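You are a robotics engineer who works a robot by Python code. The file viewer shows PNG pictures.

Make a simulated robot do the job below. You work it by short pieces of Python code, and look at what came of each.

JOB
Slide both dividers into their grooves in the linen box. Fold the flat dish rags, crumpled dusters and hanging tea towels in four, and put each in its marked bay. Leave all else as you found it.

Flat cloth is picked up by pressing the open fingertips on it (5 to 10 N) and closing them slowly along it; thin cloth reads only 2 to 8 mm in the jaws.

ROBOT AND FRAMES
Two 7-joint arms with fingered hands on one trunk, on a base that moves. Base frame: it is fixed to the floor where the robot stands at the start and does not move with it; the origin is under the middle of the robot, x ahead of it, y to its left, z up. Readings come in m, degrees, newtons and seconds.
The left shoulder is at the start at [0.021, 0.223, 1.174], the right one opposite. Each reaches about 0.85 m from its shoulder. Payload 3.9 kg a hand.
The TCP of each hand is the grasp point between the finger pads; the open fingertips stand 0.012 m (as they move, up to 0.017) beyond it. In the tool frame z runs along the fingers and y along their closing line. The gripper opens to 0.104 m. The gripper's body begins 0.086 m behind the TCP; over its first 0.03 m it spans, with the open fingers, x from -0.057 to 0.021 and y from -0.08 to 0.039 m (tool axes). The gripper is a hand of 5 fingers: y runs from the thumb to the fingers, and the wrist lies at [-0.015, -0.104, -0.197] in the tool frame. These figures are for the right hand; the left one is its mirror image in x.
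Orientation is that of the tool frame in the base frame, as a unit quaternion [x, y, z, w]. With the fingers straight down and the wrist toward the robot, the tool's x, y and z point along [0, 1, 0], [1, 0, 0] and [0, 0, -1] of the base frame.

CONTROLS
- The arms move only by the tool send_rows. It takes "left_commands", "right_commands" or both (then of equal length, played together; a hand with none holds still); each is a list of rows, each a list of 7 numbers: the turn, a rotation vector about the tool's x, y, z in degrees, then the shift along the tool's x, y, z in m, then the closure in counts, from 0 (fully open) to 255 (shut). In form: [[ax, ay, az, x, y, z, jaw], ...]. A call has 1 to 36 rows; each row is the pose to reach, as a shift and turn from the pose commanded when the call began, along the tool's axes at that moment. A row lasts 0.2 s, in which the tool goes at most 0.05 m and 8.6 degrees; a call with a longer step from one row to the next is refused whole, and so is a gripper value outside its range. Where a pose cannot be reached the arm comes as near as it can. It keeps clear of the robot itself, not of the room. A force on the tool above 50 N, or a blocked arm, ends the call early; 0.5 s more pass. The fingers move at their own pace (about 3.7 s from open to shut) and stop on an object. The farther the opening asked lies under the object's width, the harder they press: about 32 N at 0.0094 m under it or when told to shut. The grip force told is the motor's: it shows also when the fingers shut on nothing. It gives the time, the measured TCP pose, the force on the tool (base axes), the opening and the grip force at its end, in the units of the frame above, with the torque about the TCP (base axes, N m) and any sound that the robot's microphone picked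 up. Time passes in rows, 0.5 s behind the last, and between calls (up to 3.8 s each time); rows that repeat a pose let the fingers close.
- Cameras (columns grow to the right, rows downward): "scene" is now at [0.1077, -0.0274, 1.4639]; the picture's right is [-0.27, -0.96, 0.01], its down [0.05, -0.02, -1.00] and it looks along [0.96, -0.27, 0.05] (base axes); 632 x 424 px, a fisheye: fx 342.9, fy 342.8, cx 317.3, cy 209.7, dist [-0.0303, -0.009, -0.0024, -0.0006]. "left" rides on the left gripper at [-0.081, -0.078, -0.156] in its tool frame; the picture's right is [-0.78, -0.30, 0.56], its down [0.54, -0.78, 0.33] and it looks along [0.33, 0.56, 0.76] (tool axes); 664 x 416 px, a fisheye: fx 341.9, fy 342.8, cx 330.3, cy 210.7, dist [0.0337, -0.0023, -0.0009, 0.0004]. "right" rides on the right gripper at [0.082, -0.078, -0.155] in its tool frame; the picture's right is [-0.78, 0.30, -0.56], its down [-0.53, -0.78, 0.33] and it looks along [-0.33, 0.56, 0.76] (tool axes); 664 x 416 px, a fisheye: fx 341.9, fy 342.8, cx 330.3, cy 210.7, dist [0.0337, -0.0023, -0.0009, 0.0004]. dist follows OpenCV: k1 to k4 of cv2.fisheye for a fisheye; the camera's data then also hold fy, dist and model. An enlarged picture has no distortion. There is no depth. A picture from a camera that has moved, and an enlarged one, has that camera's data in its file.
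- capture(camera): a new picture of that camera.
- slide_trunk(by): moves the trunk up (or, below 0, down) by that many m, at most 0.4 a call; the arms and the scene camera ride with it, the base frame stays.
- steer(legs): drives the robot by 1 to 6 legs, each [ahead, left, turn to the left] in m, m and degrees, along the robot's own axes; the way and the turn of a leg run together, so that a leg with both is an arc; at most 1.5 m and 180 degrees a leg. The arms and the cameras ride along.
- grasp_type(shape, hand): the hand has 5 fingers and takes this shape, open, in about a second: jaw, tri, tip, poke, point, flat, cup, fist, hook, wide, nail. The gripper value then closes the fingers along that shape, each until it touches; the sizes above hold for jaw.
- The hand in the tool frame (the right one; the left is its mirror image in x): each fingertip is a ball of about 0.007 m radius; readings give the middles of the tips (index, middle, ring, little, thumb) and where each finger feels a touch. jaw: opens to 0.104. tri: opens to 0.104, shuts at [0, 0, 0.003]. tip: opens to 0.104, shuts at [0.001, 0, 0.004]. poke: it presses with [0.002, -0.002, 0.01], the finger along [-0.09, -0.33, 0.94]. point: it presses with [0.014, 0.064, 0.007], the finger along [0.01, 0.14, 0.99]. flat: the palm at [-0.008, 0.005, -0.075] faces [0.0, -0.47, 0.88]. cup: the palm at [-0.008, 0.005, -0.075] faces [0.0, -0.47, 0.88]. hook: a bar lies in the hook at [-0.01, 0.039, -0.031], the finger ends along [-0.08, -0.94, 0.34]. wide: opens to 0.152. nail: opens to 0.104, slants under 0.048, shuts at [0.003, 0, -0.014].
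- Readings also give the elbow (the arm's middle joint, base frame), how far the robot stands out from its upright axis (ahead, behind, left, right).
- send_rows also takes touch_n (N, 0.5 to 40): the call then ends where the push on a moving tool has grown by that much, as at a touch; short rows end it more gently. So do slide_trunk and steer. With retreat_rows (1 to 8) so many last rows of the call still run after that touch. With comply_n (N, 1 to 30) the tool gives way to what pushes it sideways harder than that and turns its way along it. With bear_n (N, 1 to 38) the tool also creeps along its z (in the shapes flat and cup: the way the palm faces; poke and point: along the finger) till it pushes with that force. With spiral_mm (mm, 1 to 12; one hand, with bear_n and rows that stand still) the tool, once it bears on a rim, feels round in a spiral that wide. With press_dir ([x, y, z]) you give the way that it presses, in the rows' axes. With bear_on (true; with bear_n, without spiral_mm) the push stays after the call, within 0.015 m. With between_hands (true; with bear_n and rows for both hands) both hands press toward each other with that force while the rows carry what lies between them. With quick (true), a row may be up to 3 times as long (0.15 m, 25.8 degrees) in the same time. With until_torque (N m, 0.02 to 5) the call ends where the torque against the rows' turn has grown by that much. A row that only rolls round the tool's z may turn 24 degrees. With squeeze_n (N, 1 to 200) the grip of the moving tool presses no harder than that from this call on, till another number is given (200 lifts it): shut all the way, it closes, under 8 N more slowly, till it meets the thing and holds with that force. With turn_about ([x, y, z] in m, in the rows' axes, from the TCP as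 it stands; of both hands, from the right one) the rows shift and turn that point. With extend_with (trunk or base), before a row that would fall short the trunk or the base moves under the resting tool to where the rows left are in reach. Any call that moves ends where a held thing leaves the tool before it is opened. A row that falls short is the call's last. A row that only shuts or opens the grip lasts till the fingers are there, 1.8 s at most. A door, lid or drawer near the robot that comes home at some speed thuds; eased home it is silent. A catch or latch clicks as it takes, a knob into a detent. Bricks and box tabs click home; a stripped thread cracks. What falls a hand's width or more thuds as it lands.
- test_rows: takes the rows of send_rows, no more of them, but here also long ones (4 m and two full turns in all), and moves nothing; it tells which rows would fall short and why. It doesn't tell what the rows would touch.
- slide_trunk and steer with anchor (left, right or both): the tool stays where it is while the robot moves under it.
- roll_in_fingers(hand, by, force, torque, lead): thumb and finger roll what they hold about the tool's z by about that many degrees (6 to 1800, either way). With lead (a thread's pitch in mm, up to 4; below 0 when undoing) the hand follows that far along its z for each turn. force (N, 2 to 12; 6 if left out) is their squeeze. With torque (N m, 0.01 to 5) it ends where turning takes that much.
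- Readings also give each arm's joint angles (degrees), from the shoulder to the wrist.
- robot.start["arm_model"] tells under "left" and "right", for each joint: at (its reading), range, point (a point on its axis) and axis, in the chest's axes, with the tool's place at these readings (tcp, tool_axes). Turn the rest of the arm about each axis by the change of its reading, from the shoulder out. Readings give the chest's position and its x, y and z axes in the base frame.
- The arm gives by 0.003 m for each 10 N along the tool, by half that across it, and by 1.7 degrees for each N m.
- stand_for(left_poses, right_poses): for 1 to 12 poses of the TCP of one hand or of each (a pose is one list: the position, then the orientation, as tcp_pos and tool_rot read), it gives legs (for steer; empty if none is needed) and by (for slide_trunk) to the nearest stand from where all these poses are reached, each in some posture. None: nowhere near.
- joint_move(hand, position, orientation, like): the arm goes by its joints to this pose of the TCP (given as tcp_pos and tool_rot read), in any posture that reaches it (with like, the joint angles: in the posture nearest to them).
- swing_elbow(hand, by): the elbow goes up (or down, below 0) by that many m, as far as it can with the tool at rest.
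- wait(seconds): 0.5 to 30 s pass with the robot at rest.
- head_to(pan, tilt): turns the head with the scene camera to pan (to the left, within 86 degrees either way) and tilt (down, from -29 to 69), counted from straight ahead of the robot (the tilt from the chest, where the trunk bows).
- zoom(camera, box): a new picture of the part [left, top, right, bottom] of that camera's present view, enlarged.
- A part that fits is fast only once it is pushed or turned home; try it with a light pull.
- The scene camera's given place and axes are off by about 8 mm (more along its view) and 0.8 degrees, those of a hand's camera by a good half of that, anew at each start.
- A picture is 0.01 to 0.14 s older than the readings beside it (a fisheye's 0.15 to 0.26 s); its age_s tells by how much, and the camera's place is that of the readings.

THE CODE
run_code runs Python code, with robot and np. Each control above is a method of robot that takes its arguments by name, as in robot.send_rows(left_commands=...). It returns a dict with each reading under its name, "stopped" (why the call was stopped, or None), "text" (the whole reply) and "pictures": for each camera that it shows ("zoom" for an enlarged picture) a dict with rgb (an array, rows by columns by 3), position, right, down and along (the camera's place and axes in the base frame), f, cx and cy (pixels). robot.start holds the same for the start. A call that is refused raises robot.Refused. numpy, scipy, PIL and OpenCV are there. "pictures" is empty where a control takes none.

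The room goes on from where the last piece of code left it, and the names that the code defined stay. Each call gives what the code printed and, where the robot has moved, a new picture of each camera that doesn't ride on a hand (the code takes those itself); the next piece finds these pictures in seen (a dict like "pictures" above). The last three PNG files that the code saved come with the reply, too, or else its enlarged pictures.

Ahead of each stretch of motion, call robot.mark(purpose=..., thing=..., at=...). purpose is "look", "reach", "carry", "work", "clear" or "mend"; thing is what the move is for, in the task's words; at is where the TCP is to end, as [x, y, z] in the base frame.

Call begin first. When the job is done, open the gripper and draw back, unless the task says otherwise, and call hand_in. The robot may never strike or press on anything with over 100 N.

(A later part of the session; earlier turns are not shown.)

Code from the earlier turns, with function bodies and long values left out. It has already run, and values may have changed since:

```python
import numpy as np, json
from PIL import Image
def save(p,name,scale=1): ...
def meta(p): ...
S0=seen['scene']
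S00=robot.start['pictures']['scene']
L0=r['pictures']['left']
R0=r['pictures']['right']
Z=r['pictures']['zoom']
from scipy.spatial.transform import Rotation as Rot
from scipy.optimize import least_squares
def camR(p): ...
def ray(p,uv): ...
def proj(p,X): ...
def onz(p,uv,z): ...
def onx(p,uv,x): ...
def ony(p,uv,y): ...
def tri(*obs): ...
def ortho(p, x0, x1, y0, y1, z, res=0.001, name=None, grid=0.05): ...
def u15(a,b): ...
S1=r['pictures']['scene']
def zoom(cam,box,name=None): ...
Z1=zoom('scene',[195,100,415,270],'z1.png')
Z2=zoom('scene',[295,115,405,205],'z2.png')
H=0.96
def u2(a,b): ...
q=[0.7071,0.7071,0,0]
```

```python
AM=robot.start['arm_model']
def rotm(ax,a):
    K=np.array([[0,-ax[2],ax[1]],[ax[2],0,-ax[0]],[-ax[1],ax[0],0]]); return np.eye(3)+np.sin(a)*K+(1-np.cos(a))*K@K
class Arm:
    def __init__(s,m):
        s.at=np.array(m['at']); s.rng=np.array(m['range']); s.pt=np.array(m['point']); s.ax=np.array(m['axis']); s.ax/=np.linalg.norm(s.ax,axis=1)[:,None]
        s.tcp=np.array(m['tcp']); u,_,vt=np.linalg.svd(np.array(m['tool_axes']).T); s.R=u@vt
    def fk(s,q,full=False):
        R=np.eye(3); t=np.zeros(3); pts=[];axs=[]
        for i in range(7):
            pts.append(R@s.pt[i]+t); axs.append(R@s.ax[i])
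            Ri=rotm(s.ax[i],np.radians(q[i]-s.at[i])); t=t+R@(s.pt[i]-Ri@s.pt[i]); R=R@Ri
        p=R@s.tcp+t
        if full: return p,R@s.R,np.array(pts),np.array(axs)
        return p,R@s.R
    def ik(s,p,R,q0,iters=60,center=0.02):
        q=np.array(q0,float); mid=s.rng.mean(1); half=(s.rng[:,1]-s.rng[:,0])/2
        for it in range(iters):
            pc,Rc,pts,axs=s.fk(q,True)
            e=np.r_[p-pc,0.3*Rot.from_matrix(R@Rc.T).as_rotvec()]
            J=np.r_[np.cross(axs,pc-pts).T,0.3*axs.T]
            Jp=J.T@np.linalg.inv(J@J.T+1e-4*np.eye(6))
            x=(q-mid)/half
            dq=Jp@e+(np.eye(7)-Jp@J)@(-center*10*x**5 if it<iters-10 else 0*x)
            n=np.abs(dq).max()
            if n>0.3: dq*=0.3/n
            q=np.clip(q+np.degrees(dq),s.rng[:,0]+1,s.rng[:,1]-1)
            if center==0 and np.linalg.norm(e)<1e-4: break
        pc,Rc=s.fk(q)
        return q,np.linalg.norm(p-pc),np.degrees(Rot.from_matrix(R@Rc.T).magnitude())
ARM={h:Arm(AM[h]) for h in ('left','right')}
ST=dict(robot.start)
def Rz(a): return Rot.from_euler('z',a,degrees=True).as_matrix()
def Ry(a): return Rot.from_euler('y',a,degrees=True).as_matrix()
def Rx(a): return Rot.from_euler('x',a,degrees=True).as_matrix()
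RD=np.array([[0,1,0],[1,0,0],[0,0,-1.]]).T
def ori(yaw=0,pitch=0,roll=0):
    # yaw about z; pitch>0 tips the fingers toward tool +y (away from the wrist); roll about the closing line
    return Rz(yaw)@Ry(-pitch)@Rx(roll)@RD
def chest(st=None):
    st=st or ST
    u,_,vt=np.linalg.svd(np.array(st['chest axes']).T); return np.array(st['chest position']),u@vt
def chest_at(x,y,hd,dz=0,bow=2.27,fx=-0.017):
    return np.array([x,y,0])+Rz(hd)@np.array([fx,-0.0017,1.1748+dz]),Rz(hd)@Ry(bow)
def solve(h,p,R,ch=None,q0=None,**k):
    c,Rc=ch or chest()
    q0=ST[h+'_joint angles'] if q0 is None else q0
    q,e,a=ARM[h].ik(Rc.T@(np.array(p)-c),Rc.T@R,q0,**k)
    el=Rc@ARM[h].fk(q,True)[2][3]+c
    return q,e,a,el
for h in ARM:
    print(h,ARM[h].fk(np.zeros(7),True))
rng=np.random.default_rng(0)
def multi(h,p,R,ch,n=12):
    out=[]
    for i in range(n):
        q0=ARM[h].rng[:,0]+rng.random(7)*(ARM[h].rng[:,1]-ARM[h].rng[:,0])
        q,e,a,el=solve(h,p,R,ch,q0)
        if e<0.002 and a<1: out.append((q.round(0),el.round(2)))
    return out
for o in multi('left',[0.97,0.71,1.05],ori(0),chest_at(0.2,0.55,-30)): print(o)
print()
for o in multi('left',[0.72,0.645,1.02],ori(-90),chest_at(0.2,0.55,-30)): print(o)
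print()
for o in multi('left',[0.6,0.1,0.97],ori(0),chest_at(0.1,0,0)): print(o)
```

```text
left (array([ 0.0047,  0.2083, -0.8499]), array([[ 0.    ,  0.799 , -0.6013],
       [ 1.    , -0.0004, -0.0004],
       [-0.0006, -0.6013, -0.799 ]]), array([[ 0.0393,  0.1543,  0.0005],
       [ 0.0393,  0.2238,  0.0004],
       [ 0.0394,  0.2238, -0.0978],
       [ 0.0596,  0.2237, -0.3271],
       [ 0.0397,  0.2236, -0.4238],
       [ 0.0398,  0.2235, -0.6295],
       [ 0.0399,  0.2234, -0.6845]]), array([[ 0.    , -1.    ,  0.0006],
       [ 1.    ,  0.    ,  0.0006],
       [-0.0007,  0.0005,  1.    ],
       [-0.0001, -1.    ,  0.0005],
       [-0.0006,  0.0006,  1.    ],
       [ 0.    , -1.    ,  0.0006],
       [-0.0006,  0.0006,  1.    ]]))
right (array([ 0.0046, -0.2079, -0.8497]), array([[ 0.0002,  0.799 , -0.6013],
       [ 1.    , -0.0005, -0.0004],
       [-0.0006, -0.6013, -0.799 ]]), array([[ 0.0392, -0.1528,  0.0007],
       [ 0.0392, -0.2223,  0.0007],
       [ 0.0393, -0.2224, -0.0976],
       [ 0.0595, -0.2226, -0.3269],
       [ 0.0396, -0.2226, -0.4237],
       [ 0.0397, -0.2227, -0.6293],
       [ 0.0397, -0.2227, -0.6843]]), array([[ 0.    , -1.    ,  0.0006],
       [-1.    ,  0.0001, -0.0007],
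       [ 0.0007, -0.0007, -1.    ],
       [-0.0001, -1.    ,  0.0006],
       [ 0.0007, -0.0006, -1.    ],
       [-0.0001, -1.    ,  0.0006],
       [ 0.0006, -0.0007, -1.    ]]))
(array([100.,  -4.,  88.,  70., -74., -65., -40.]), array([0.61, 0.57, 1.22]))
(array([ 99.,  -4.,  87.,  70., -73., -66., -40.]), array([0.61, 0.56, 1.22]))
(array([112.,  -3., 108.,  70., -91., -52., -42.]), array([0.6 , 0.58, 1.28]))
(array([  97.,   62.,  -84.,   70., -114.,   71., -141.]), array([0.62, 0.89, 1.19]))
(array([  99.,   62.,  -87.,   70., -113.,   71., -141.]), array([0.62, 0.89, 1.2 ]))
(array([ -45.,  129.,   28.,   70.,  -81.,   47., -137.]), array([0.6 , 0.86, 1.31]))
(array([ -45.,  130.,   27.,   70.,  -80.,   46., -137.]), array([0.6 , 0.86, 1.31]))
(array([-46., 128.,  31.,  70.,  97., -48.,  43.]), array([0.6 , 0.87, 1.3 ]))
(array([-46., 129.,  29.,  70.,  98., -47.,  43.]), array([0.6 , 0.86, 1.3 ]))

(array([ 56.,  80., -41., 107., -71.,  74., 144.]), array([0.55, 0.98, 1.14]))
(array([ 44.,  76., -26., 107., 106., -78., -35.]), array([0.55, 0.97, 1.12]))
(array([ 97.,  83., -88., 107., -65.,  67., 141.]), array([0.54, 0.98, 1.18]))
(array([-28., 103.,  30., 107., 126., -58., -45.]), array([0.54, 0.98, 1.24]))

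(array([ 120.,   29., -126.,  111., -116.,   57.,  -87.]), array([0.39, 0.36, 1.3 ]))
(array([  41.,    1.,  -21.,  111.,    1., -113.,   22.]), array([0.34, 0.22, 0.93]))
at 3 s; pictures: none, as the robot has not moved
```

```python
for x in (0.95,0.97,0.99,1.01):
    a=onx(Z2,(47,182),x); b=onx(Z2,(525,284),x); c=onx(Z2,(518,404),x); print(x,a,b,c,np.linalg.norm(a-b),(a+b)/2)
for x in (1.03,1.05,1.07):
    a=onx(Z2,(204,182),x); b=onx(Z2,(448,230),x); print(x,a,b,np.linalg.norm(a-b),(a+b)/2)
print('groove far',onz(Z2,(270,353),1.018),onz(Z2,(268,441),0.966))
print('groove near',onz(Z1,(199,383),1.018),'right',onz(Z2,(376,558),1.018))
def pose(h,st=None):
    st=st or ST
    return np.array(st[h+'_tcp_pos'],float),Rot.from_quat(st[h+'_tool_rot']).as_matrix()
def row(p0,R0,p,R,j):
    return list(Rot.from_matrix(R0.T@R).as_rotvec(degrees=True))+list(R0.T@(np.array(p)-p0))+[float(j)]
p0,Rr=pose('left')
for x in (0.72,0.76,0.80,0.84,0.88,0.92):
    for z in (0.97,):
        t=robot.test_rows(left_commands=[row(p0,Rr,[x,0.22,z],ori(0),0)]); print(x,z,t['text'])
```

```text
0.95 [0.95   0.8656 1.068 ] [0.95   0.5229 1.0701] [0.95   0.5213 1.0018] 0.3427412333513559 [0.95   0.6942 1.0691]
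0.97 [0.97   0.8842 1.0602] [0.97   0.5335 1.0623] [0.97   0.5319 0.9923] 0.35069715798810963 [0.97   0.7089 1.0612]
0.99 [0.99   0.9028 1.0523] [0.99   0.5442 1.0545] [0.99   0.5425 0.9829] 0.35865308262486356 [0.99   0.7235 1.0534]
1.01 [1.01   0.9214 1.0444] [1.01   0.5548 1.0466] [1.01   0.5531 0.9735] 0.36660900726161755 [1.01   0.7381 1.0455]
1.03 [1.03   0.8014 1.0596] [1.03   0.6187 1.0613] 0.18276595566122675 [1.03   0.7101 1.0605]
1.05 [1.05   0.8171 1.0523] [1.05   0.6305 1.0539] 0.18664798530568794 [1.05   0.7238 1.0531]
1.07 [1.07   0.8328 1.0449] [1.07   0.6422 1.0466] 0.19053001495014893 [1.07   0.7375 1.0457]
groove far [0.8977 0.6513 1.018 ] [0.8933 0.6488 0.966 ]
groove near [0.5487 0.6493 1.018 ] right [0.7237 0.4653 1.018 ]
0.72 0.97 every row is in reach
left fingertips at the last pose, as now bent (base frame): [[0.777, 0.215, 0.968], [0.778, 0.232, 0.967], [0.779, 0.249, 0.971], [0.776, 0.264, 0.99], [0.66, 0.221, 0.969]]
0.76 0.97 left hand would fall short: row 1 (row 1: the arm is stretched; short by 0.003 m and 0.0 degrees; the last pose is in reach with the trunk moved by -0.05 m; with extend_with the robot looks for a place from which the rows are in reach)
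left fingertips at the last pose, as now bent (base frame): [[0.817, 0.215, 0.968], [0.818, 0.232, 0.967], [0.819, 0.249, 0.971], [0.816, 0.264, 0.99], [0.7, 0.221, 0.969]]
0.8 0.97 left hand would fall short: row 1 (row 1: the arm is stretched; short by 0.082 m and 0.0 degrees; no clear posture reaches the last pose from here; it does with the base 0.1 m ahead and 0.0 to the left; with extend_with the robot looks for a place from which the rows are in reach)
left fingertips at the last pose, as now bent (base frame): [[0.857, 0.215, 0.968], [0.858, 0.232, 0.967], [0.859, 0.249, 0.971], [0.856, 0.264, 0.99], [0.74, 0.221, 0.969]]
0.84 0.97 left hand would fall short: row 1 (row 1: the arm is stretched; short by 0.158 m and 0.0 degrees; no clear posture reaches the last pose from here; it does with the base 0.1 m ahead and 0.0 to the left and the trunk moved by -0.15; with extend_with the robot looks for a place from which the rows are in reach)
left fingertips at the last pose, as now bent (base frame): [[0.897, 0.215, 0.968], [0.898, 0.232, 0.967], [0.899, 0.249, 0.971], [0.896, 0.264, 0.99], [0.78, 0.221, 0.969]]
0.88 0.97 left hand would fall short: row 1 (row 1: the arm is stretched; short by 0.229 m and 0.0 degrees; no clear posture reaches the last pose from here; it does with the base 0.2 m ahead and 0.0 to the left; with extend_with the robot looks for a place from which the rows are in reach)
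left fingertips at the last pose, as now bent (base frame): [[0.937, 0.215, 0.968], [0.938, 0.232, 0.967], [0.939, 0.249, 0.971], [0.936, 0.264, 0.99], [0.82, 0.221, 0.969]]
0.92 0.97 left hand would fall short: row 1 (row 1: the arm is stretched; short by 0.298 m and 0.0 degrees; no clear posture reaches the last pose from here; it does with the base 0.2 m ahead and 0.0 to the left and the trunk moved by -0.15; with extend_with the robot looks for a place from which the rows are in reach)
left fingertips at the last pose, as now bent (base frame): [[0.977, 0.215, 0.968], [0.978, 0.232, 0.967], [0.979, 0.249, 0.971], [0.976, 0.264, 0.99], [0.86, 0.221, 0.969]]
at 3 s; pictures: scene
```

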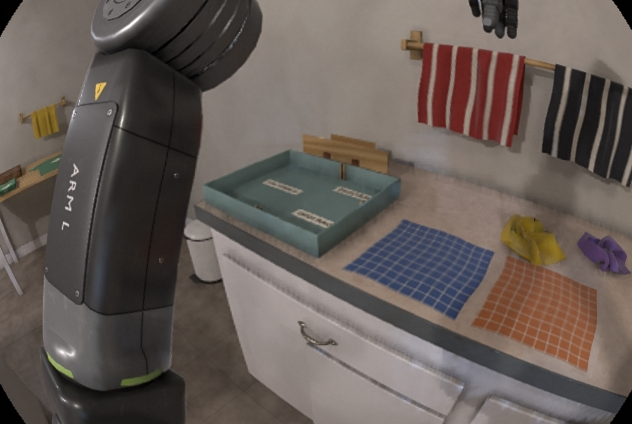

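```python
Z4=zoom('scene',[0,250,170,424],'z1.png')
for uv in [(5,365),(25,415),(20,290),(215,280),(310,420),(250,372)]:
    print(uv,ray(S1,uv)[1],onz(S1,uv,0),onz(S1,uv,0.9))
ortho(S1,-0.6,1.0,-0.2,2.0,0.0,res=0.003,name='o.png',grid=0.2);
# extra enlarged views for calibrating the cameras
ZS1=zoom('scene',[335,205,615,385]); ZL0=zoom('left',[310,100,610,360]); ZR0=zoom('right',[0,10,245,245])
save(ZS1,'z2.png')
```

```text
(5, 365) [-0.3391  0.7615 -0.5524] [-0.7755  2.0041  0.    ] [-0.223   0.7634  0.9   ]
(25, 415) [-0.3681  0.6672 -0.6475] [-0.7117  1.5142  0.    ] [-0.2     0.5868  0.9   ]
(20, 290) [-0.1824  0.8738 -0.4507] [-0.4811  2.7926  0.    ] [-0.1169  1.0477  0.9   ]
(215, 280) [ 0.3537  0.7015 -0.6188] [0.8927 1.6594 0.    ] [0.3783 0.6392 0.9   ]
(310, 420) [ 0.3024  0.3113 -0.9009] [0.5607 0.5504 0.    ] [0.2587 0.2394 0.9   ]
(250, 372) [ 0.2793  0.5099 -0.8136] [0.5714 0.9461 0.    ] [0.2625 0.3821 0.9   ]
at 3 s; pictures: z1.png, o.png, z2.png
```

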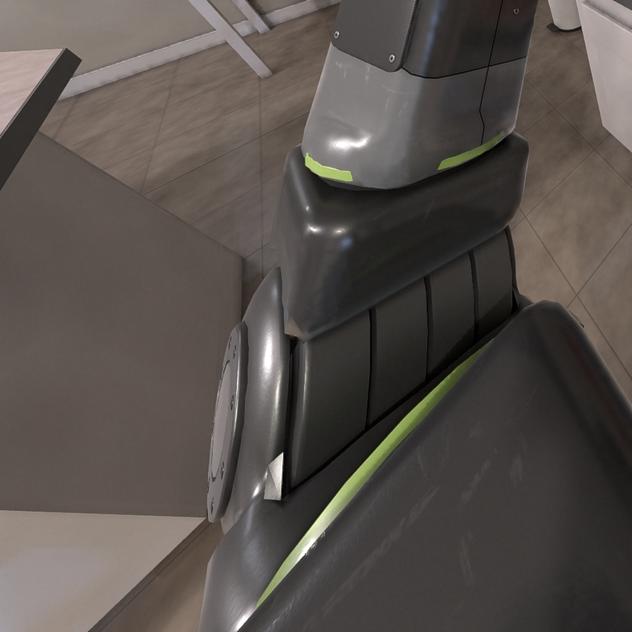

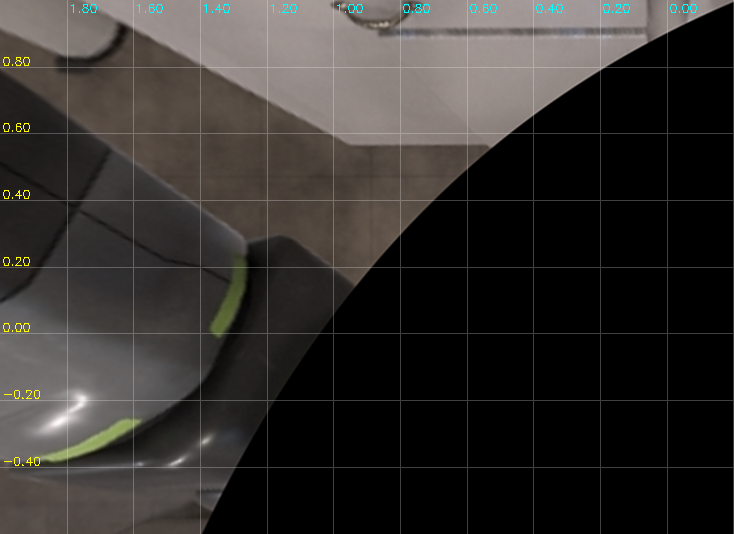

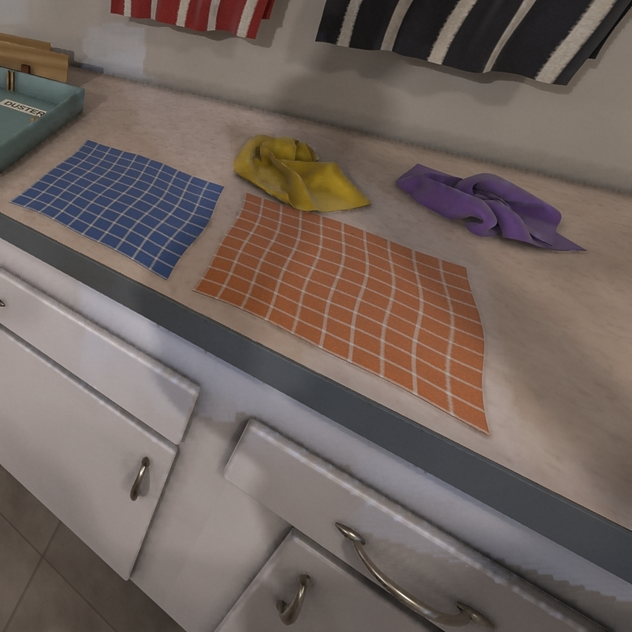

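```python
for uv in [(244,258),(207,518),(90,630)]: print(uv,onz(Z4,uv,0),onz(Z4,uv,0.1))
for uv in [(66,48),(0,135),(0,53),(37,130),(0,511)]: print(uv,onz(Z4,uv,0.92),onz(Z4,uv,0.88))
save(ZL0,'z1.png'); save(ZR0,'z2.png')
```

```text
(244, 258) [-0.5499  1.5383  0.    ] [-0.5046  1.4335  0.1   ]
(207, 518) [-0.596   0.8983  0.    ] [-0.5474  0.839   0.1   ]
(90, 630) [-0.7362  0.8991  0.    ] [-0.6776  0.8397  0.1   ]
(66, 48) [-0.4075  1.4828  0.92  ] [-0.4482  1.5992  0.88  ]
(0, 135) [-0.4075  1.1565  0.92  ] [-0.4482  1.2461  0.88  ]
(0, 53) [-0.5021  1.5764  0.92  ] [-0.5505  1.7006  0.88  ]
(37, 130) [-0.3692  1.1235  0.92  ] [-0.4067  1.2104  0.88  ]
(0, 511) [-0.2563  0.4853  0.92  ] [-0.2846  0.5198  0.88  ]
at 3 s; pictures: z1.png, z2.png
```

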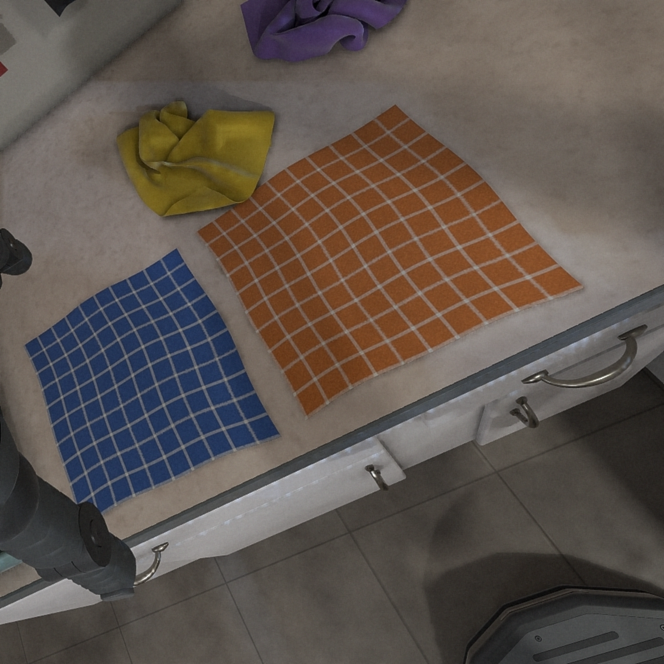

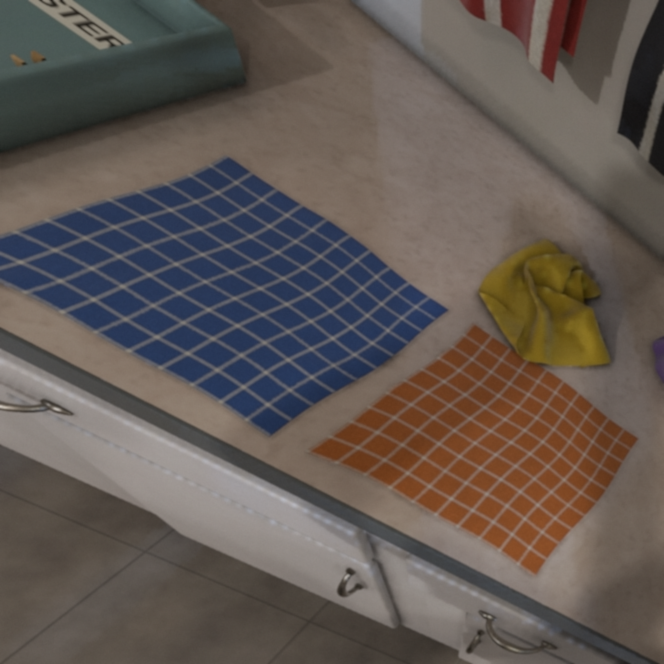

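```python
OBS=[]  # (cam, picture, uv, point id, sigma px)
def addobs(cam,p,d,sig=1.0,f=None):
    for k,uv in d.items(): OBS.append((cam,p,f(*uv) if f else uv,k,sig))
addobs('scene',ZS1,dict(bNL=(11,201),bFL=(87,140),bFR=(225,186),bNR=(167,278),oNL=(195,291),oFL=(247,194),oFR=(466,268),oNR=(489,434),yt=(371,204),pt=(586,250)),1.2)
addobs('left',ZL0,dict(bFL=(25,346),bFR=(176,248),bNR=(280,436),oFL=(198,232),oFR=(395,104),oNR=(584,287),oNL=(307,416),yt=(276,112)),1.2)
addobs('right',ZR0,dict(bFL=(229,157),bFR=(448,310),bNR=(271,435),oNL=(312,451),oFL=(476,324),oFR=(638,439),oNR=(536,574),yt=(611,364),xFRt=(231,33),xFRb=(245,83)),1.5)
addobs('scene',S0,dict(bNL=(253,508),bFL=(336,367),bFR=(530,366),bNR=(489,519),oNL=(526,517),oFL=(557,362),oFR=(772,365),oNR=(807,518),yt=(683,326),pt=(840,312)),0.8,u2)
addobs('left',L0,dict(pt=(789,74)),0.8,u15); addobs('right',R0,dict(pt=(442,202)),0.8,u15)
addobs('scene',S00,dict(pt=(655,811)),0.8,u2)
OBS[:]=[o for o in OBS if not o[3].startswith('xFR')]
CAL={c:np.zeros(6) for c in ('scene','left','right')}
def corr(p,c):
    R=camR(p); q={k:v for k,v in p.items()}
    R2=R@Rot.from_rotvec(c[:3]).as_matrix(); q['position']=np.array(p['position'])+R@c[3:]
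    q['right'],q['down'],q['along']=R2[:,0],R2[:,1],R2[:,2]; return q
def C(p,cam): return corr(p,CAL[cam])
PTS={}; ZPRI={}; FIX={}
def ba(verbose=True):
    ids=sorted({o[3] for o in OBS}); ids=[i for i in ids if i not in FIX and sum(o[3]==i for o in OBS)>=2]
    ob=[o for o in OBS if o[3] in ids or o[3] in FIX]
    X0=[tri(*[(C(o[1],o[0]),o[2]) for o in ob if o[3]==i])[0] for i in ids]
    cams=['scene','left','right']
    sg={'scene':np.r_[[np.radians(0.55)]*3,0.005,0.005,0.008],'left':np.r_[[np.radians(0.33)]*3,0.003,0.003,0.004]}; sg['right']=sg['left']
    def res(x):
        cal={c:x[6*i:6*i+6] for i,c in enumerate(cams)}; P=dict(FIX); P.update({k:x[18+3*i:21+3*i] for i,k in enumerate(ids)})
        r=[];cache={}
        for cam,p,uv,k,sig in ob:
            if id(p) not in cache: cache[id(p)]=corr(p,cal[cam])
            r+=list((proj(cache[id(p)],P[k])[0]-uv)/sig)
        for c in cams: r+=list(cal[c]/sg[c])
        for k,(z,s_) in ZPRI.items():
            if k in P: r.append((P[k][2]-z)/s_)
        return np.array(r)
    x0=np.r_[np.concatenate([CAL[c] for c in cams]),np.concatenate(X0)]
    o=least_squares(res,x0,loss='soft_l1',f_scale=2.0,x_scale=0.01)
    for i,c in enumerate(cams): CAL[c]=o.x[6*i:6*i+6]
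    for i,k in enumerate(ids): PTS[k]=o.x[18+3*i:21+3*i]
    r=res(o.x)[:2*len(ob)].reshape(-1,2)
    if verbose:
        cov=np.linalg.inv(o.jac.T@o.jac); sd=np.sqrt(np.diag(cov))
        for i,c in enumerate(cams): print(c,np.degrees(CAL[c][:3]).round(2),(CAL[c][3:]*1000).round(1),'sd',np.degrees(sd[6*i:6*i+3]).round(2),(sd[6*i+3:6*i+6]*1000).round(1))
        for i,k in enumerate(ids): print(k,PTS[k],(sd[18+3*i:21+3*i]*1000).round(1))
        print('rms',np.sqrt((r**2).mean()),[(ob[i][0],ob[i][3],r[i].round(1).tolist()) for i in np.where(np.abs(r).max(1)>2.5)[0]])
ba()
for stand in [(0.2,0.55,-30),(0.2,0.55,-38),(0.2,0.5,-38),(0.2,0.55,-45)]:
    print(stand); q=[100,50,-85,70,100,-70,30]
    for p,R in [([0.97,0.71,1.045],ori(0)),([0.97,0.71,1.13],ori(0)),([0.72,0.65,1.1],ori(-90)),([0.72,0.65,1.02],ori(-90)),([1.03,0.71,1.045],ori(0)),([1.03,0.71,1.12],ori(0)),([0.72,0.555,1.1],ori(0)),([0.72,0.555,1.02],ori(0))]:
        q,e,a,el=solve('left',p,R,chest_at(*stand),q); print('  ',q.round(0),round(e,3),round(a,1),el.round(2))
```

```text
scene [ 0.11 -0.34  0.28] [-5.7 -0.4 -4.9] sd [0.22 0.23 0.12] [2.8 3.2 2.5]
left [ 0.14 -0.2   0.19] [-0.7 -0.7  0.3] sd [0.24 0.27 0.22] [2.6 2.6 2.9]
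right [-0.13 -0.08 -0.17] [ 0.2  1.3 -2.9] sd [0.23 0.24 0.21] [2.7 2.5 3.1]
bFL [0.8031 0.396  0.9553] [9.  6.6 8.2]
bFR [0.8014 0.1365 0.9541] [8.5 3.6 7.9]
bNL [0.5468 0.4054 0.9505] [21.3 17.5 21.1]
bNR [0.5369 0.1423 0.9568] [5.  3.  6.9]
oFL [0.8054 0.1025 0.9538] [8.5 3.4 7.9]
oFR [ 0.806  -0.1579  0.9498] [8.6 3.3 8. ]
oNL [0.5436 0.1087 0.9525] [5.  2.8 6.9]
oNR [ 0.5389 -0.1502  0.9543] [5.  2.6 6.9]
pt [ 0.9476 -0.2843  0.9519] [11.6  4.7  8.6]
yt [ 0.8926 -0.0575  0.9538] [10.2  3.1  8.4]
rms 0.4696499503639569 []
(0.2, 0.55, -30)
   [ 93.  62. -78.  70.  64. -72.  39.] 0.0 0.0 [0.62 0.89 1.18]
   [103.  58. -77.  64.  64. -81.  33.] 0.0 0.0 [0.63 0.87 1.21]
   [ 89.  80. -64. 103. 116. -82. -33.] 0.0 0.0 [0.56 0.97 1.18]
   [ 74.  83. -62. 107. 113. -70. -38.] 0.0 0.0 [0.54 0.98 1.16]
   [ 90.  49. -66.  44.  58. -70.  23.] 0.0 0.0 [0.65 0.82 1.17]
   [100.  44. -66.  35.  57. -76.  18.] 0.0 0.0 [0.65 0.8  1.22]
   [119.  57. -97. 120.  73. -97.  89.] 0.0 0.0 [0.61 0.87 1.26]
   [105.  59. -96. 124.  61. -93.  94.] 0.0 0.0 [0.62 0.87 1.21]
(0.2, 0.55, -38)
   [ 92.  76. -77.  78.  64. -74.  40.] 0.0 0.0 [0.62 0.9  1.18]
   [102.  71. -74.  72.  63. -85.  34.] 0.0 0.0 [0.64 0.88 1.2 ]
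   [ 90.  93. -65. 108. 118. -81. -33.] 0.0 0.0 [0.56 0.97 1.18]
   [ 79.  98. -70. 112. 117. -67. -41.] 0.0 0.0 [0.54 0.98 1.19]
   [ 87.  65. -66.  56.  60. -72.  28.] 0.0 0.0 [0.66 0.84 1.17]
   [ 99.  61. -68.  49.  59. -79.  22.] 0.0 0.0 [0.66 0.82 1.2 ]
   [ 120.   68.  -95.  126.   73. -103.   90.] 0.0 0.0 [0.64 0.87 1.24]
   [104.  70. -93. 131.  61. -97.  95.] 0.0 0.0 [0.64 0.87 1.2 ]
(0.2, 0.5, -38)
   [ 91.  81. -76.  77.  66. -72.  34.] 0.0 0.0 [0.61 0.87 1.18]
   [101.  76. -71.  71.  64. -84.  28.] 0.0 0.0 [0.62 0.85 1.19]
   [ 90. 100. -65. 106. 122. -84. -41.] 0.0 0.0 [0.53 0.94 1.18]
   [ 85. 104. -76. 110. 121. -70. -49.] 0.0 0.0 [0.51 0.95 1.19]
   [ 87.  69. -65.  54.  63. -70.  22.] 0.0 0.0 [0.65 0.81 1.17]
   [ 99.  64. -66.  48.  60. -78.  17.] 0.0 0.0 [0.65 0.79 1.2 ]
   [ 113.   78.  -85.  130.   72. -105.   83.] 0.0 0.0 [0.61 0.86 1.21]
   [ 96.  81. -83. 135.  60. -97.  88.] 0.0 0.0 [0.61 0.87 1.18]
(0.2, 0.55, -45)
   [ 90.  88. -75.  83.  65. -74.  41.] 0.0 0.0 [0.63 0.9  1.18]
   [ 98.  82. -67.  77.  62. -88.  33.] 0.0 0.0 [0.64 0.88 1.19]
   [ 91. 105. -66. 112. 121. -81. -34.] 0.0 0.0 [0.55 0.97 1.18]
   [ 88. 109. -79. 116. 118. -67. -42.] 0.0 0.0 [0.53 0.98 1.18]
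   [ 83.  77. -64.  63.  62. -72.  30.] 0.0 0.0 [0.66 0.85 1.17]
   [ 97.  73. -65.  57.  59. -82.  24.] 0.0 0.0 [0.67 0.83 1.19]
   [ 116.   78.  -88.  131.   72. -109.   89.] 0.0 0.0 [0.65 0.86 1.21]
   [  98.   81.  -86.  136.   61. -101.   94.] 0.0 0.0 [0.65 0.87 1.18]
at 3 s; pictures: none, as the robot has not moved
```

```python
def upd(r,show=True,hands=('left','right')):
    ST.update({k:v for k,v in r.items() if k not in('pictures',)})
    if show:
        print('t',r['t'],'stopped:',r['stopped'],'base',r['robot x, y, heading'],'chest',r['chest position'])
        for h in hands:
            p,R=pose(h); e=Rot.from_matrix(R@RD.T).as_euler('ZYX',degrees=True)*[1,-1,1]
            print(' ',h,p,'ypr',e.round(1),'F',r[h+'_wrist_force'],'M',r[h+'_moment'],'w',r[h+'_gripper_width'],'g',r[h+'_grasp_force'],'q',r[h+'_joint angles'],'el',r[h+'_elbow'])
        known=set(robot.start.keys())
        for l in r['text'].split('\n'):
            if l.split(':')[0] not in known: print('  |',l)
    return r
def leg_to(x,y,hd,frm=None):
    x0,y0,h0=frm or ST['robot x, y, heading']
    d=Rz(-h0)[:2,:2]@np.array([x-x0,y-y0]); th=np.radians(hd-h0)
    if abs(th)>1e-4:
        V=np.array([[np.sin(th),-(1-np.cos(th))],[1-np.cos(th),np.sin(th)]])/th; d=np.linalg.solve(V,d)
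    return [float(d[0]),float(d[1]),float(hd-h0)]
def cap(cam,name=None,scale=1.5):
    p=robot.capture(camera=cam)['pictures'][cam]
    if name: save(p,name,scale)
    return p
robot.mark(purpose="reach", thing="long divider", at=[0.68,0.39,1.448])
lg=leg_to(0.195,0.56,-36); print(lg)
r=upd(robot.steer(legs=[lg]))
r=upd(robot.head_to(pan=45,tilt=35),False)
S2=cap('scene','s.png',2); L2=cap('left','l.png'); R2=cap('right','r.png')
```

```text
[0.01408737583723475, 0.6021255325303708, -36.0]
t 7.0 stopped: None base [0.2022, 0.5536, -36.8] chest [0.1855, 0.5635, 1.1748]
  left [0.6704 0.3716 1.448 ] ypr [-36.8  -0.    0. ] F [0.2, -0.1, -0.1] M [0.01, 0.02, -0.01] w 0.1037 g 0.1 q [151.0, 14.2, -106.2, 45.4, 112.2, -97.6, 29.8] el [0.525, 0.664, 1.447]
  right [0.3833 0.1022 1.4513] ypr [-37.1   0.1   0.1] F [0.1, -0.3, -0.1] M [0.04, 0.01, 0.02] w 0.1037 g 0.0 q [-21.3, 146.7, 74.0, 62.7, 111.4, -101.9, 28.3] el [0.079, 0.16, 1.432]
at 8 s; pictures: scene, s.png, l.png, r.png
```

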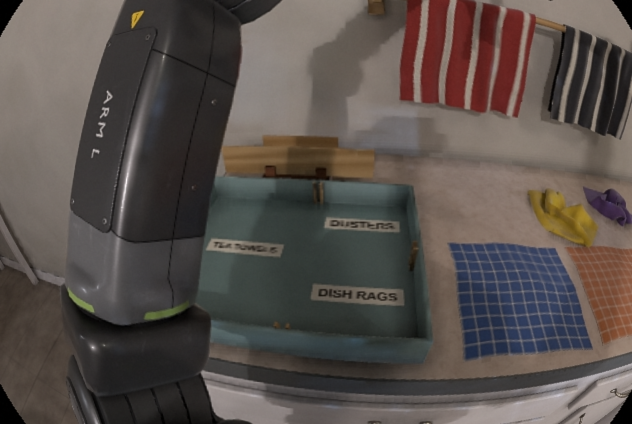

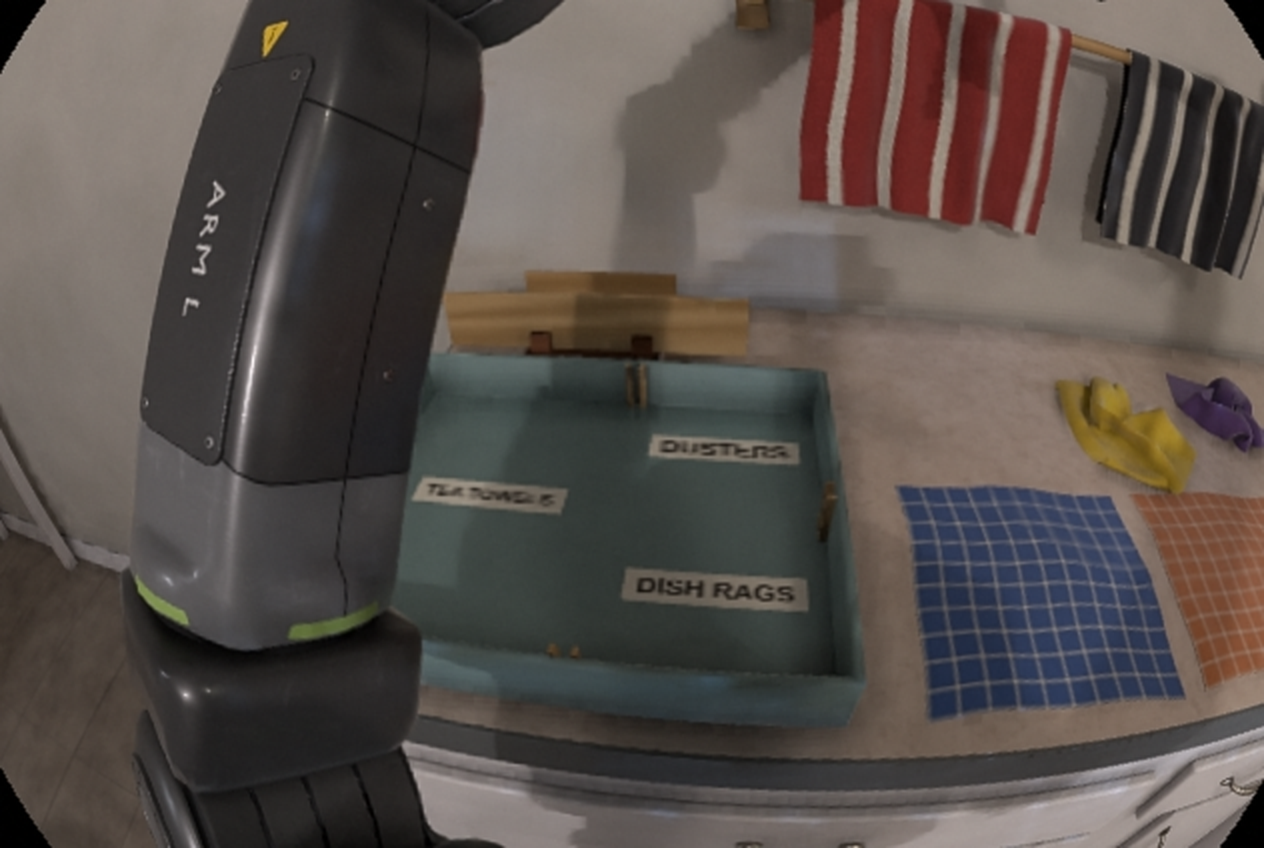

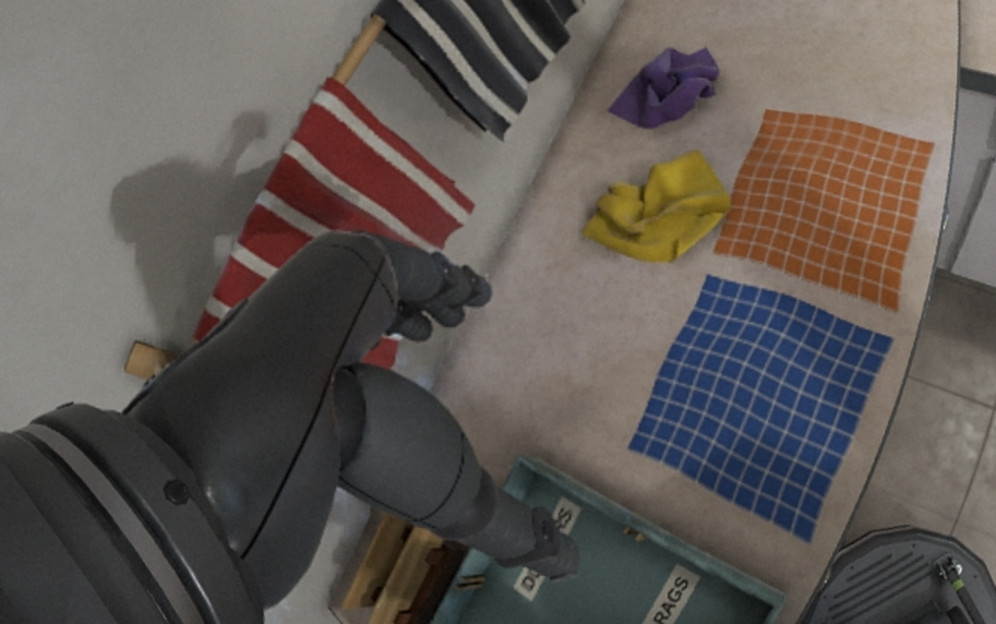

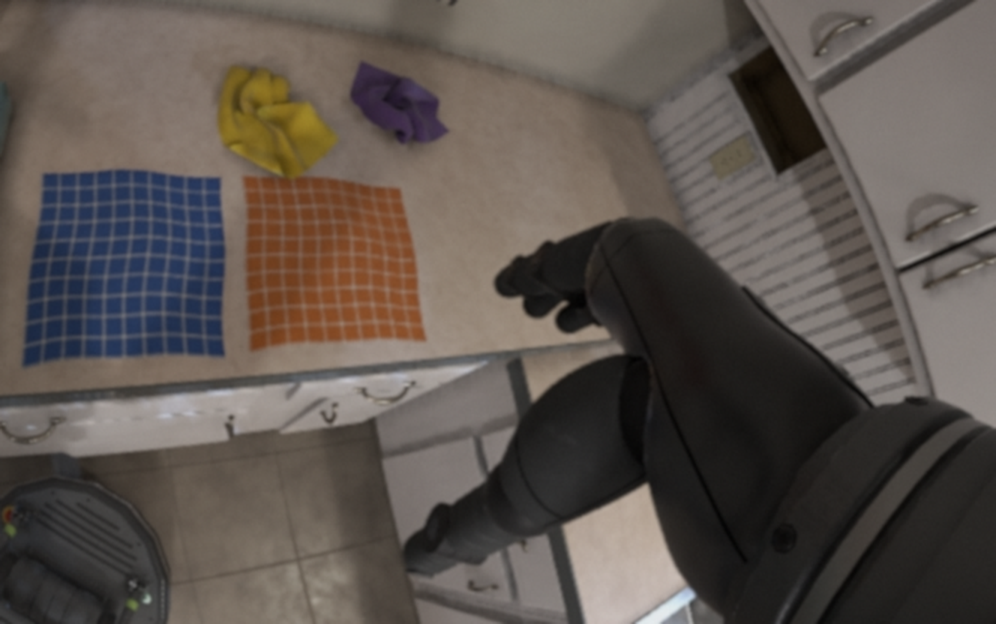

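```python
ZS2a=zoom('scene',[215,110,385,230],'z1.png'); ZS2b=zoom('scene',[255,170,445,370],'z2.png'); ZL2=zoom('left',[205,290,385,416],'z3.png')
ZL2b=zoom('left',[400,60,640,375]); ZL2c=zoom('left',[335,295,530,416]); ZR2=zoom('right',[0,30,310,250]); ZS2c=zoom('scene',[440,180,610,370])
```

```text
at 8 s; pictures: z1.png, z2.png, z3.png
```

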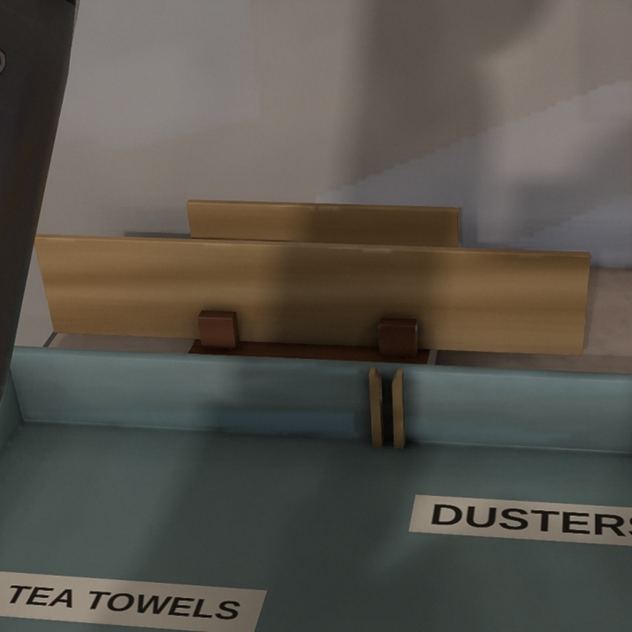

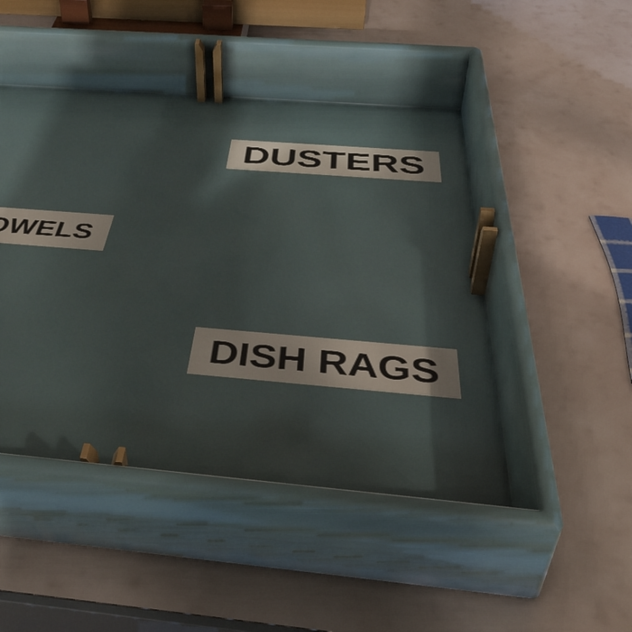

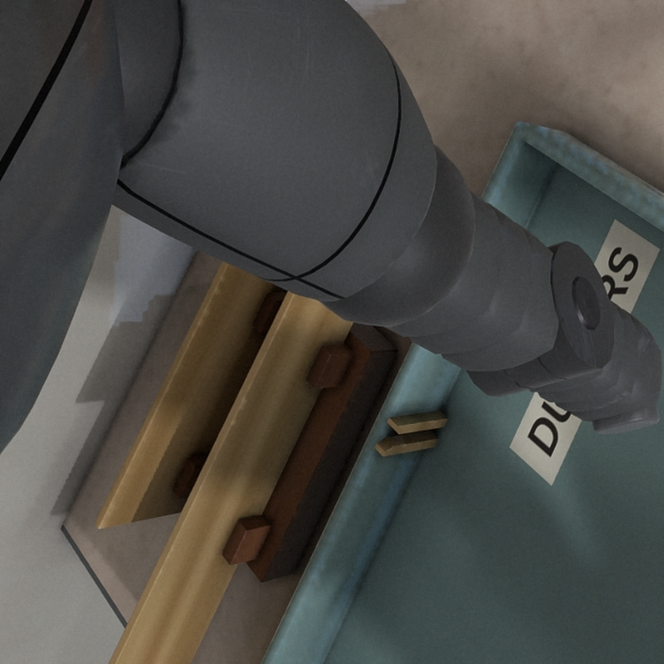

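```python
Image.fromarray(np.hstack([ZL2b['rgb'],ZL2c['rgb']])).save('z1.png'); save(ZR2,'z2.png'); save(ZS2c,'z3.png')
```

```text
at 8 s; pictures: z1.png, z2.png, z3.png
```

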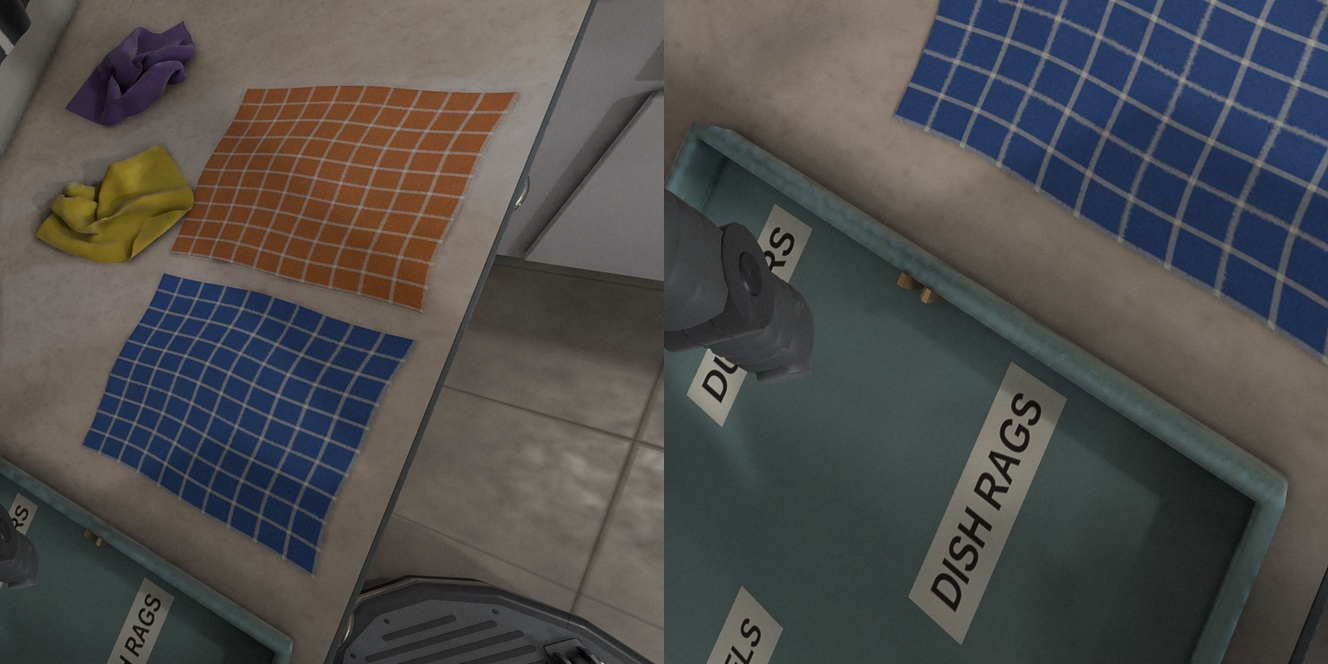

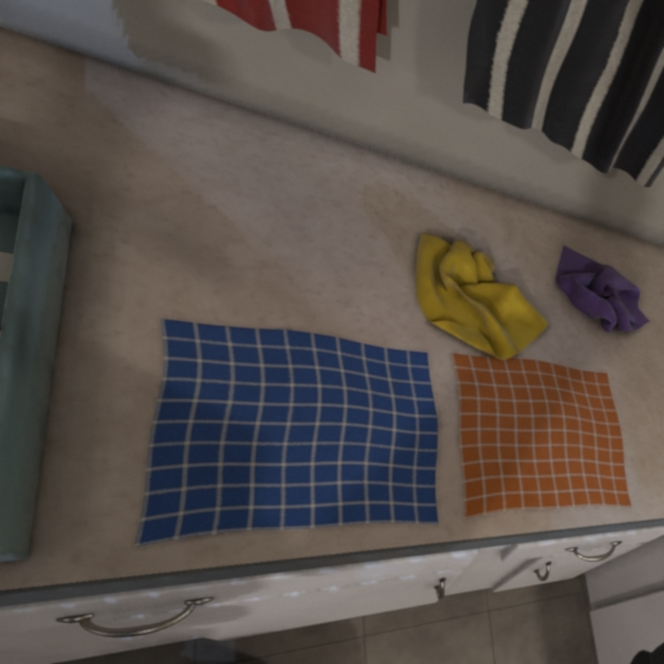

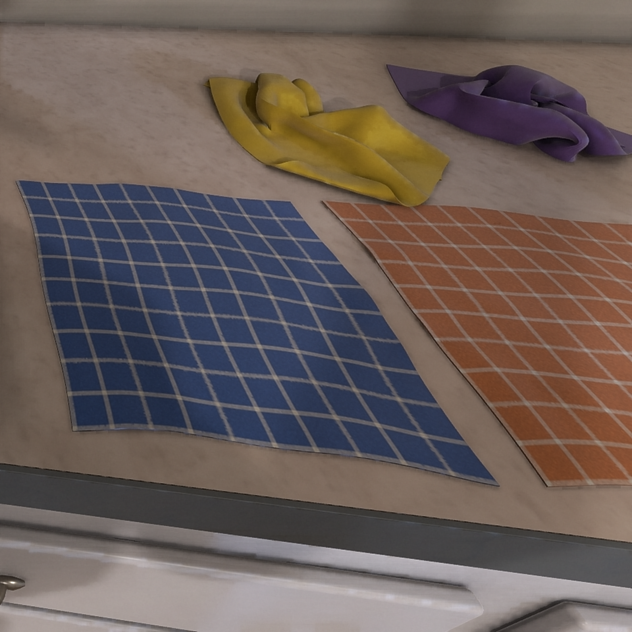

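```python
STAND={id(o[1]):0 for o in OBS}; CUR=1
def addobs(cam,p,d,sig=1.0,f=None,stand=None):
    STAND[id(p)]=CUR if stand is None else stand
    for k,uv in d.items(): OBS.append((cam,p,f(*uv) if f else uv,k,sig))
addobs('scene',ZS2b,dict(dFL=(231,140),dFR=(440,152),dNL=(226,168),dNR=(442,183),rFL=(195,327),rFR=(458,349),rNL=(187,373),rNR=(462,399),tFR=(114,215),tNR=(104,250)),1.2)
addobs('scene',ZS2a,dict(dFL=(416,495),dNL=(408,531),tFR=(267,591),lTL=(36,237),lTR=(590,255),sTL=(188,202),sTR=(459,209),lBR=(583,354)),1.2)
addobs('left',ZL2,dict(dFL=(510,447),dNL=(553,486),dFR=(615,220),dNR=(660,250),sTL=(100,528)),1.5)
addobs('left',ZL2c,dict(dFL=(23,396),dNL=(58,427),dFR=(111,204),dNR=(148,228),rFR=(348,361),rNR=(402,398),rFL=(244,598),rNL=(297,645),tFR=(79,586),tNR=(119,626),bFL=(230,117)),1.5)
addobs('left',ZL2b,dict(bFL=(82,445),bFR=(163,273),bNR=(417,340),bNL=(315,574),oFL=(170,252),oFR=(246,89),oNR=(519,92),oNL=(423,311),yt=(161,144),pt=(184,21)),1.2)
addobs('right',ZR2,dict(bFL=(163,320),bFR=(428,352),bNR=(438,523),bNL=(138,544),oFL=(453,353),oFR=(608,373),oNR=(631,507),oNL=(466,517),yt=(549,327),pt=(648,321)),1.5)
addobs('scene',ZS2c,dict(bFL=(16,181),bFR=(292,202),bNR=(500,485),bNL=(73,430),oFL=(323,201),oNL=(547,486),yt=(450,160)),1.5)
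addobs('scene',Z1,dict(dFL=(413,329),dNL=(397,341),rFL=(306,389),rNL=(287,402),tFR=(318,341),tNR=(301,352),bNL=(419,550),bFL=(591,417)),1.5,stand=0)
addobs('scene',Z2,dict(dFL=(249,477),dNL=(215,497),tFR=(51,501),lTL=(46,183),lTR=(525,285),lBR=(518,404),sTL=(204,183),sTR=(447,231)),2,stand=0)
SOFF={}
def corr2(p,c,so):
    q=corr(p,c)
    if so is not None:
        R=Rz(np.degrees(so[2])); piv=np.array([0.2,0.3,0])
        q['position']=R@(q['position']-piv)+piv+np.array([so[0],so[1],0])
        for k in('right','down','along'): q[k]=R@q[k]
    return q
def C(p,cam): return corr2(p,CAL[cam],SOFF.get(STAND.get(id(p),CUR)))
def ba(verbose=True,ssig=(0.008,0.008,np.radians(0.5)),show=None):
    ids=sorted({o[3] for o in OBS}); ids=[i for i in ids if i not in FIX and len({tuple(np.round(o[1]['position'],3)) for o in OBS if o[3]==i})>=2]
    ob=[o for o in OBS if o[3] in ids or o[3] in FIX]
    sts=sorted({STAND[id(o[1])] for o in ob}-{CUR}); n0=18+3*len(sts)
    SOFF.pop(CUR,None)
    X0=[tri(*[(C(o[1],o[0]),o[2]) for o in ob if o[3]==i])[0] for i in ids]
    cams=['scene','left','right']
    sg={'scene':np.r_[[np.radians(0.55)]*3,0.005,0.005,0.008],'left':np.r_[[np.radians(0.33)]*3,0.003,0.003,0.004]}; sg['right']=sg['left']
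    groups={}
    for i,o in enumerate(ob): groups.setdefault(id(o[1]),[]).append(i)
    UV=np.array([o[2] for o in ob],float); SG=np.array([o[4] for o in ob])[:,None]
    def res(x):
        cal={c:x[6*i:6*i+6] for i,c in enumerate(cams)}; so={s:x[18+3*i:21+3*i] for i,s in enumerate(sts)}
        P=dict(FIX); P.update({k:x[n0+3*i:n0+3+3*i] for i,k in enumerate(ids)})
        pr=np.zeros_like(UV)
        for g,ii in groups.items():
            o=ob[ii[0]]; pr[ii]=proj(corr2(o[1],cal[o[0]],so.get(STAND[g])),[P[ob[i][3]] for i in ii])
        r=list(((pr-UV)/SG).ravel())
        for c in cams: r+=list(cal[c]/sg[c])
        for s in sts: r+=list(so[s]/np.array(ssig))
        for k,(z,s_) in ZPRI.items():
            if k in P: r.append((P[k][2]-z)/s_)
        return np.array(r)
    x0=np.r_[np.concatenate([CAL[c] for c in cams]),np.zeros(3*len(sts)),np.concatenate(X0)]
    o=least_squares(res,x0,loss='soft_l1',f_scale=2.0,x_scale=0.01)
    for i,c in enumerate(cams): CAL[c]=o.x[6*i:6*i+6]
    for i,s in enumerate(sts): SOFF[s]=o.x[18+3*i:21+3*i]
    for i,k in enumerate(ids): PTS[k]=o.x[n0+3*i:n0+3+3*i]
    r=res(o.x)[:2*len(ob)].reshape(-1,2)
    if verbose:
        cov=np.linalg.inv(o.jac.T@o.jac); sd=np.sqrt(np.diag(cov))
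        for i,c in enumerate(cams): print(c,np.degrees(CAL[c][:3]).round(2),(CAL[c][3:]*1000).round(1),'sd',np.degrees(sd[6*i:6*i+3]).round(2),(sd[6*i+3:6*i+6]*1000).round(1))
        for i,s in enumerate(sts): print('stand',s,SOFF[s][:2]*1000,np.degrees(SOFF[s][2]),sd[18+3*i:21+3*i]*[1000,1000,57])
        for i,k in enumerate(ids):
            if show is None or k[0] in show: print(k,PTS[k],(sd[n0+3*i:n0+3+3*i]*1000).round(1))
        print('rms',np.sqrt((r**2).mean()),[(ob[i][0],ob[i][3],r[i].round(1).tolist()) for i in np.where(np.abs(r).max(1)>2.5)[0]])
ba()
```

```text
scene [ 0.04 -0.23  0.18] [-4.7 -4.3 -7.4] sd [0.11 0.18 0.1 ] [2.1 2.4 2.1]
left [0.15 0.03 0.36] [-0.7 -0.8 -4. ] sd [0.17 0.17 0.14] [2.3 2.3 2.5]
right [-0.2  -0.16 -0.13] [ 1.3  2.5 -3.8] sd [0.19 0.2  0.17] [2.5 2.5 2.7]
stand 0 [ 0.3482 -0.7269] -0.107626298089772 [2.0703 4.1276 0.0986]
bFL [0.7987 0.3888 0.9619] [4.5 2.2 5.4]
bFR [0.7939 0.1303 0.9634] [4.6 3.3 5.4]
bNL [0.537  0.3951 0.9629] [2.6 1.8 5.3]
bNR [0.5326 0.1372 0.9651] [2.6 3.  5.2]
dFL [0.8484 0.6358 0.9692] [4.9 2.6 5.5]
dFR [0.8489 0.4858 0.9695] [4.9 2.2 5.6]
dNL [0.8153 0.6357 0.9691] [4.6 2.5 5.5]
dNR [0.8161 0.486  0.9681] [4.6 2.1 5.6]
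lBR [0.9761 0.5412 0.9927] [6.2 2.6 5.5]
lTL [0.9729 0.8961 1.0643] [7.5 5.  5.6]
lTR [0.9748 0.5417 1.0639] [6.2 2.6 4.9]
oFL [0.7997 0.0975 0.9611] [4.6 3.5 5.3]
oFR [ 0.7973 -0.1607  0.9598] [4.9 5.2 5.5]
oNL [0.5382 0.1039 0.9613] [2.7 3.3 5.2]
oNR [ 0.5332 -0.152   0.9644] [3.1 5.  5.3]
pt [ 0.9341 -0.2847  0.9634] [6.2 6.2 5.3]
rFL [0.6683 0.636  0.9697] [3.5 2.3 5.5]
rFR [0.6685 0.4851 0.9701] [3.5 1.8 5.5]
rNL [0.6348 0.6353 0.9698] [3.3 2.2 5.5]
rNR [0.6356 0.4853 0.9687] [3.2 1.8 5.5]
sTL [1.0342 0.8116 1.0634] [6.7 4.  5.2]
sTR [1.0331 0.627  1.0645] [6.9 3.  5.1]
tFR [0.758  0.7043 0.9697] [4.3 2.8 5.6]
tNR [0.7261 0.7038 0.9688] [4.1 2.8 5.6]
yt [ 0.8776 -0.0614  0.9663] [5.4 4.7 5.3]
rms 0.6230104966075027 [('left', 'bNL', [-1.0, 2.6]), ('scene', 'bNL', [2.5, 0.3])]
at 8 s; pictures: none, as the robot has not moved
```

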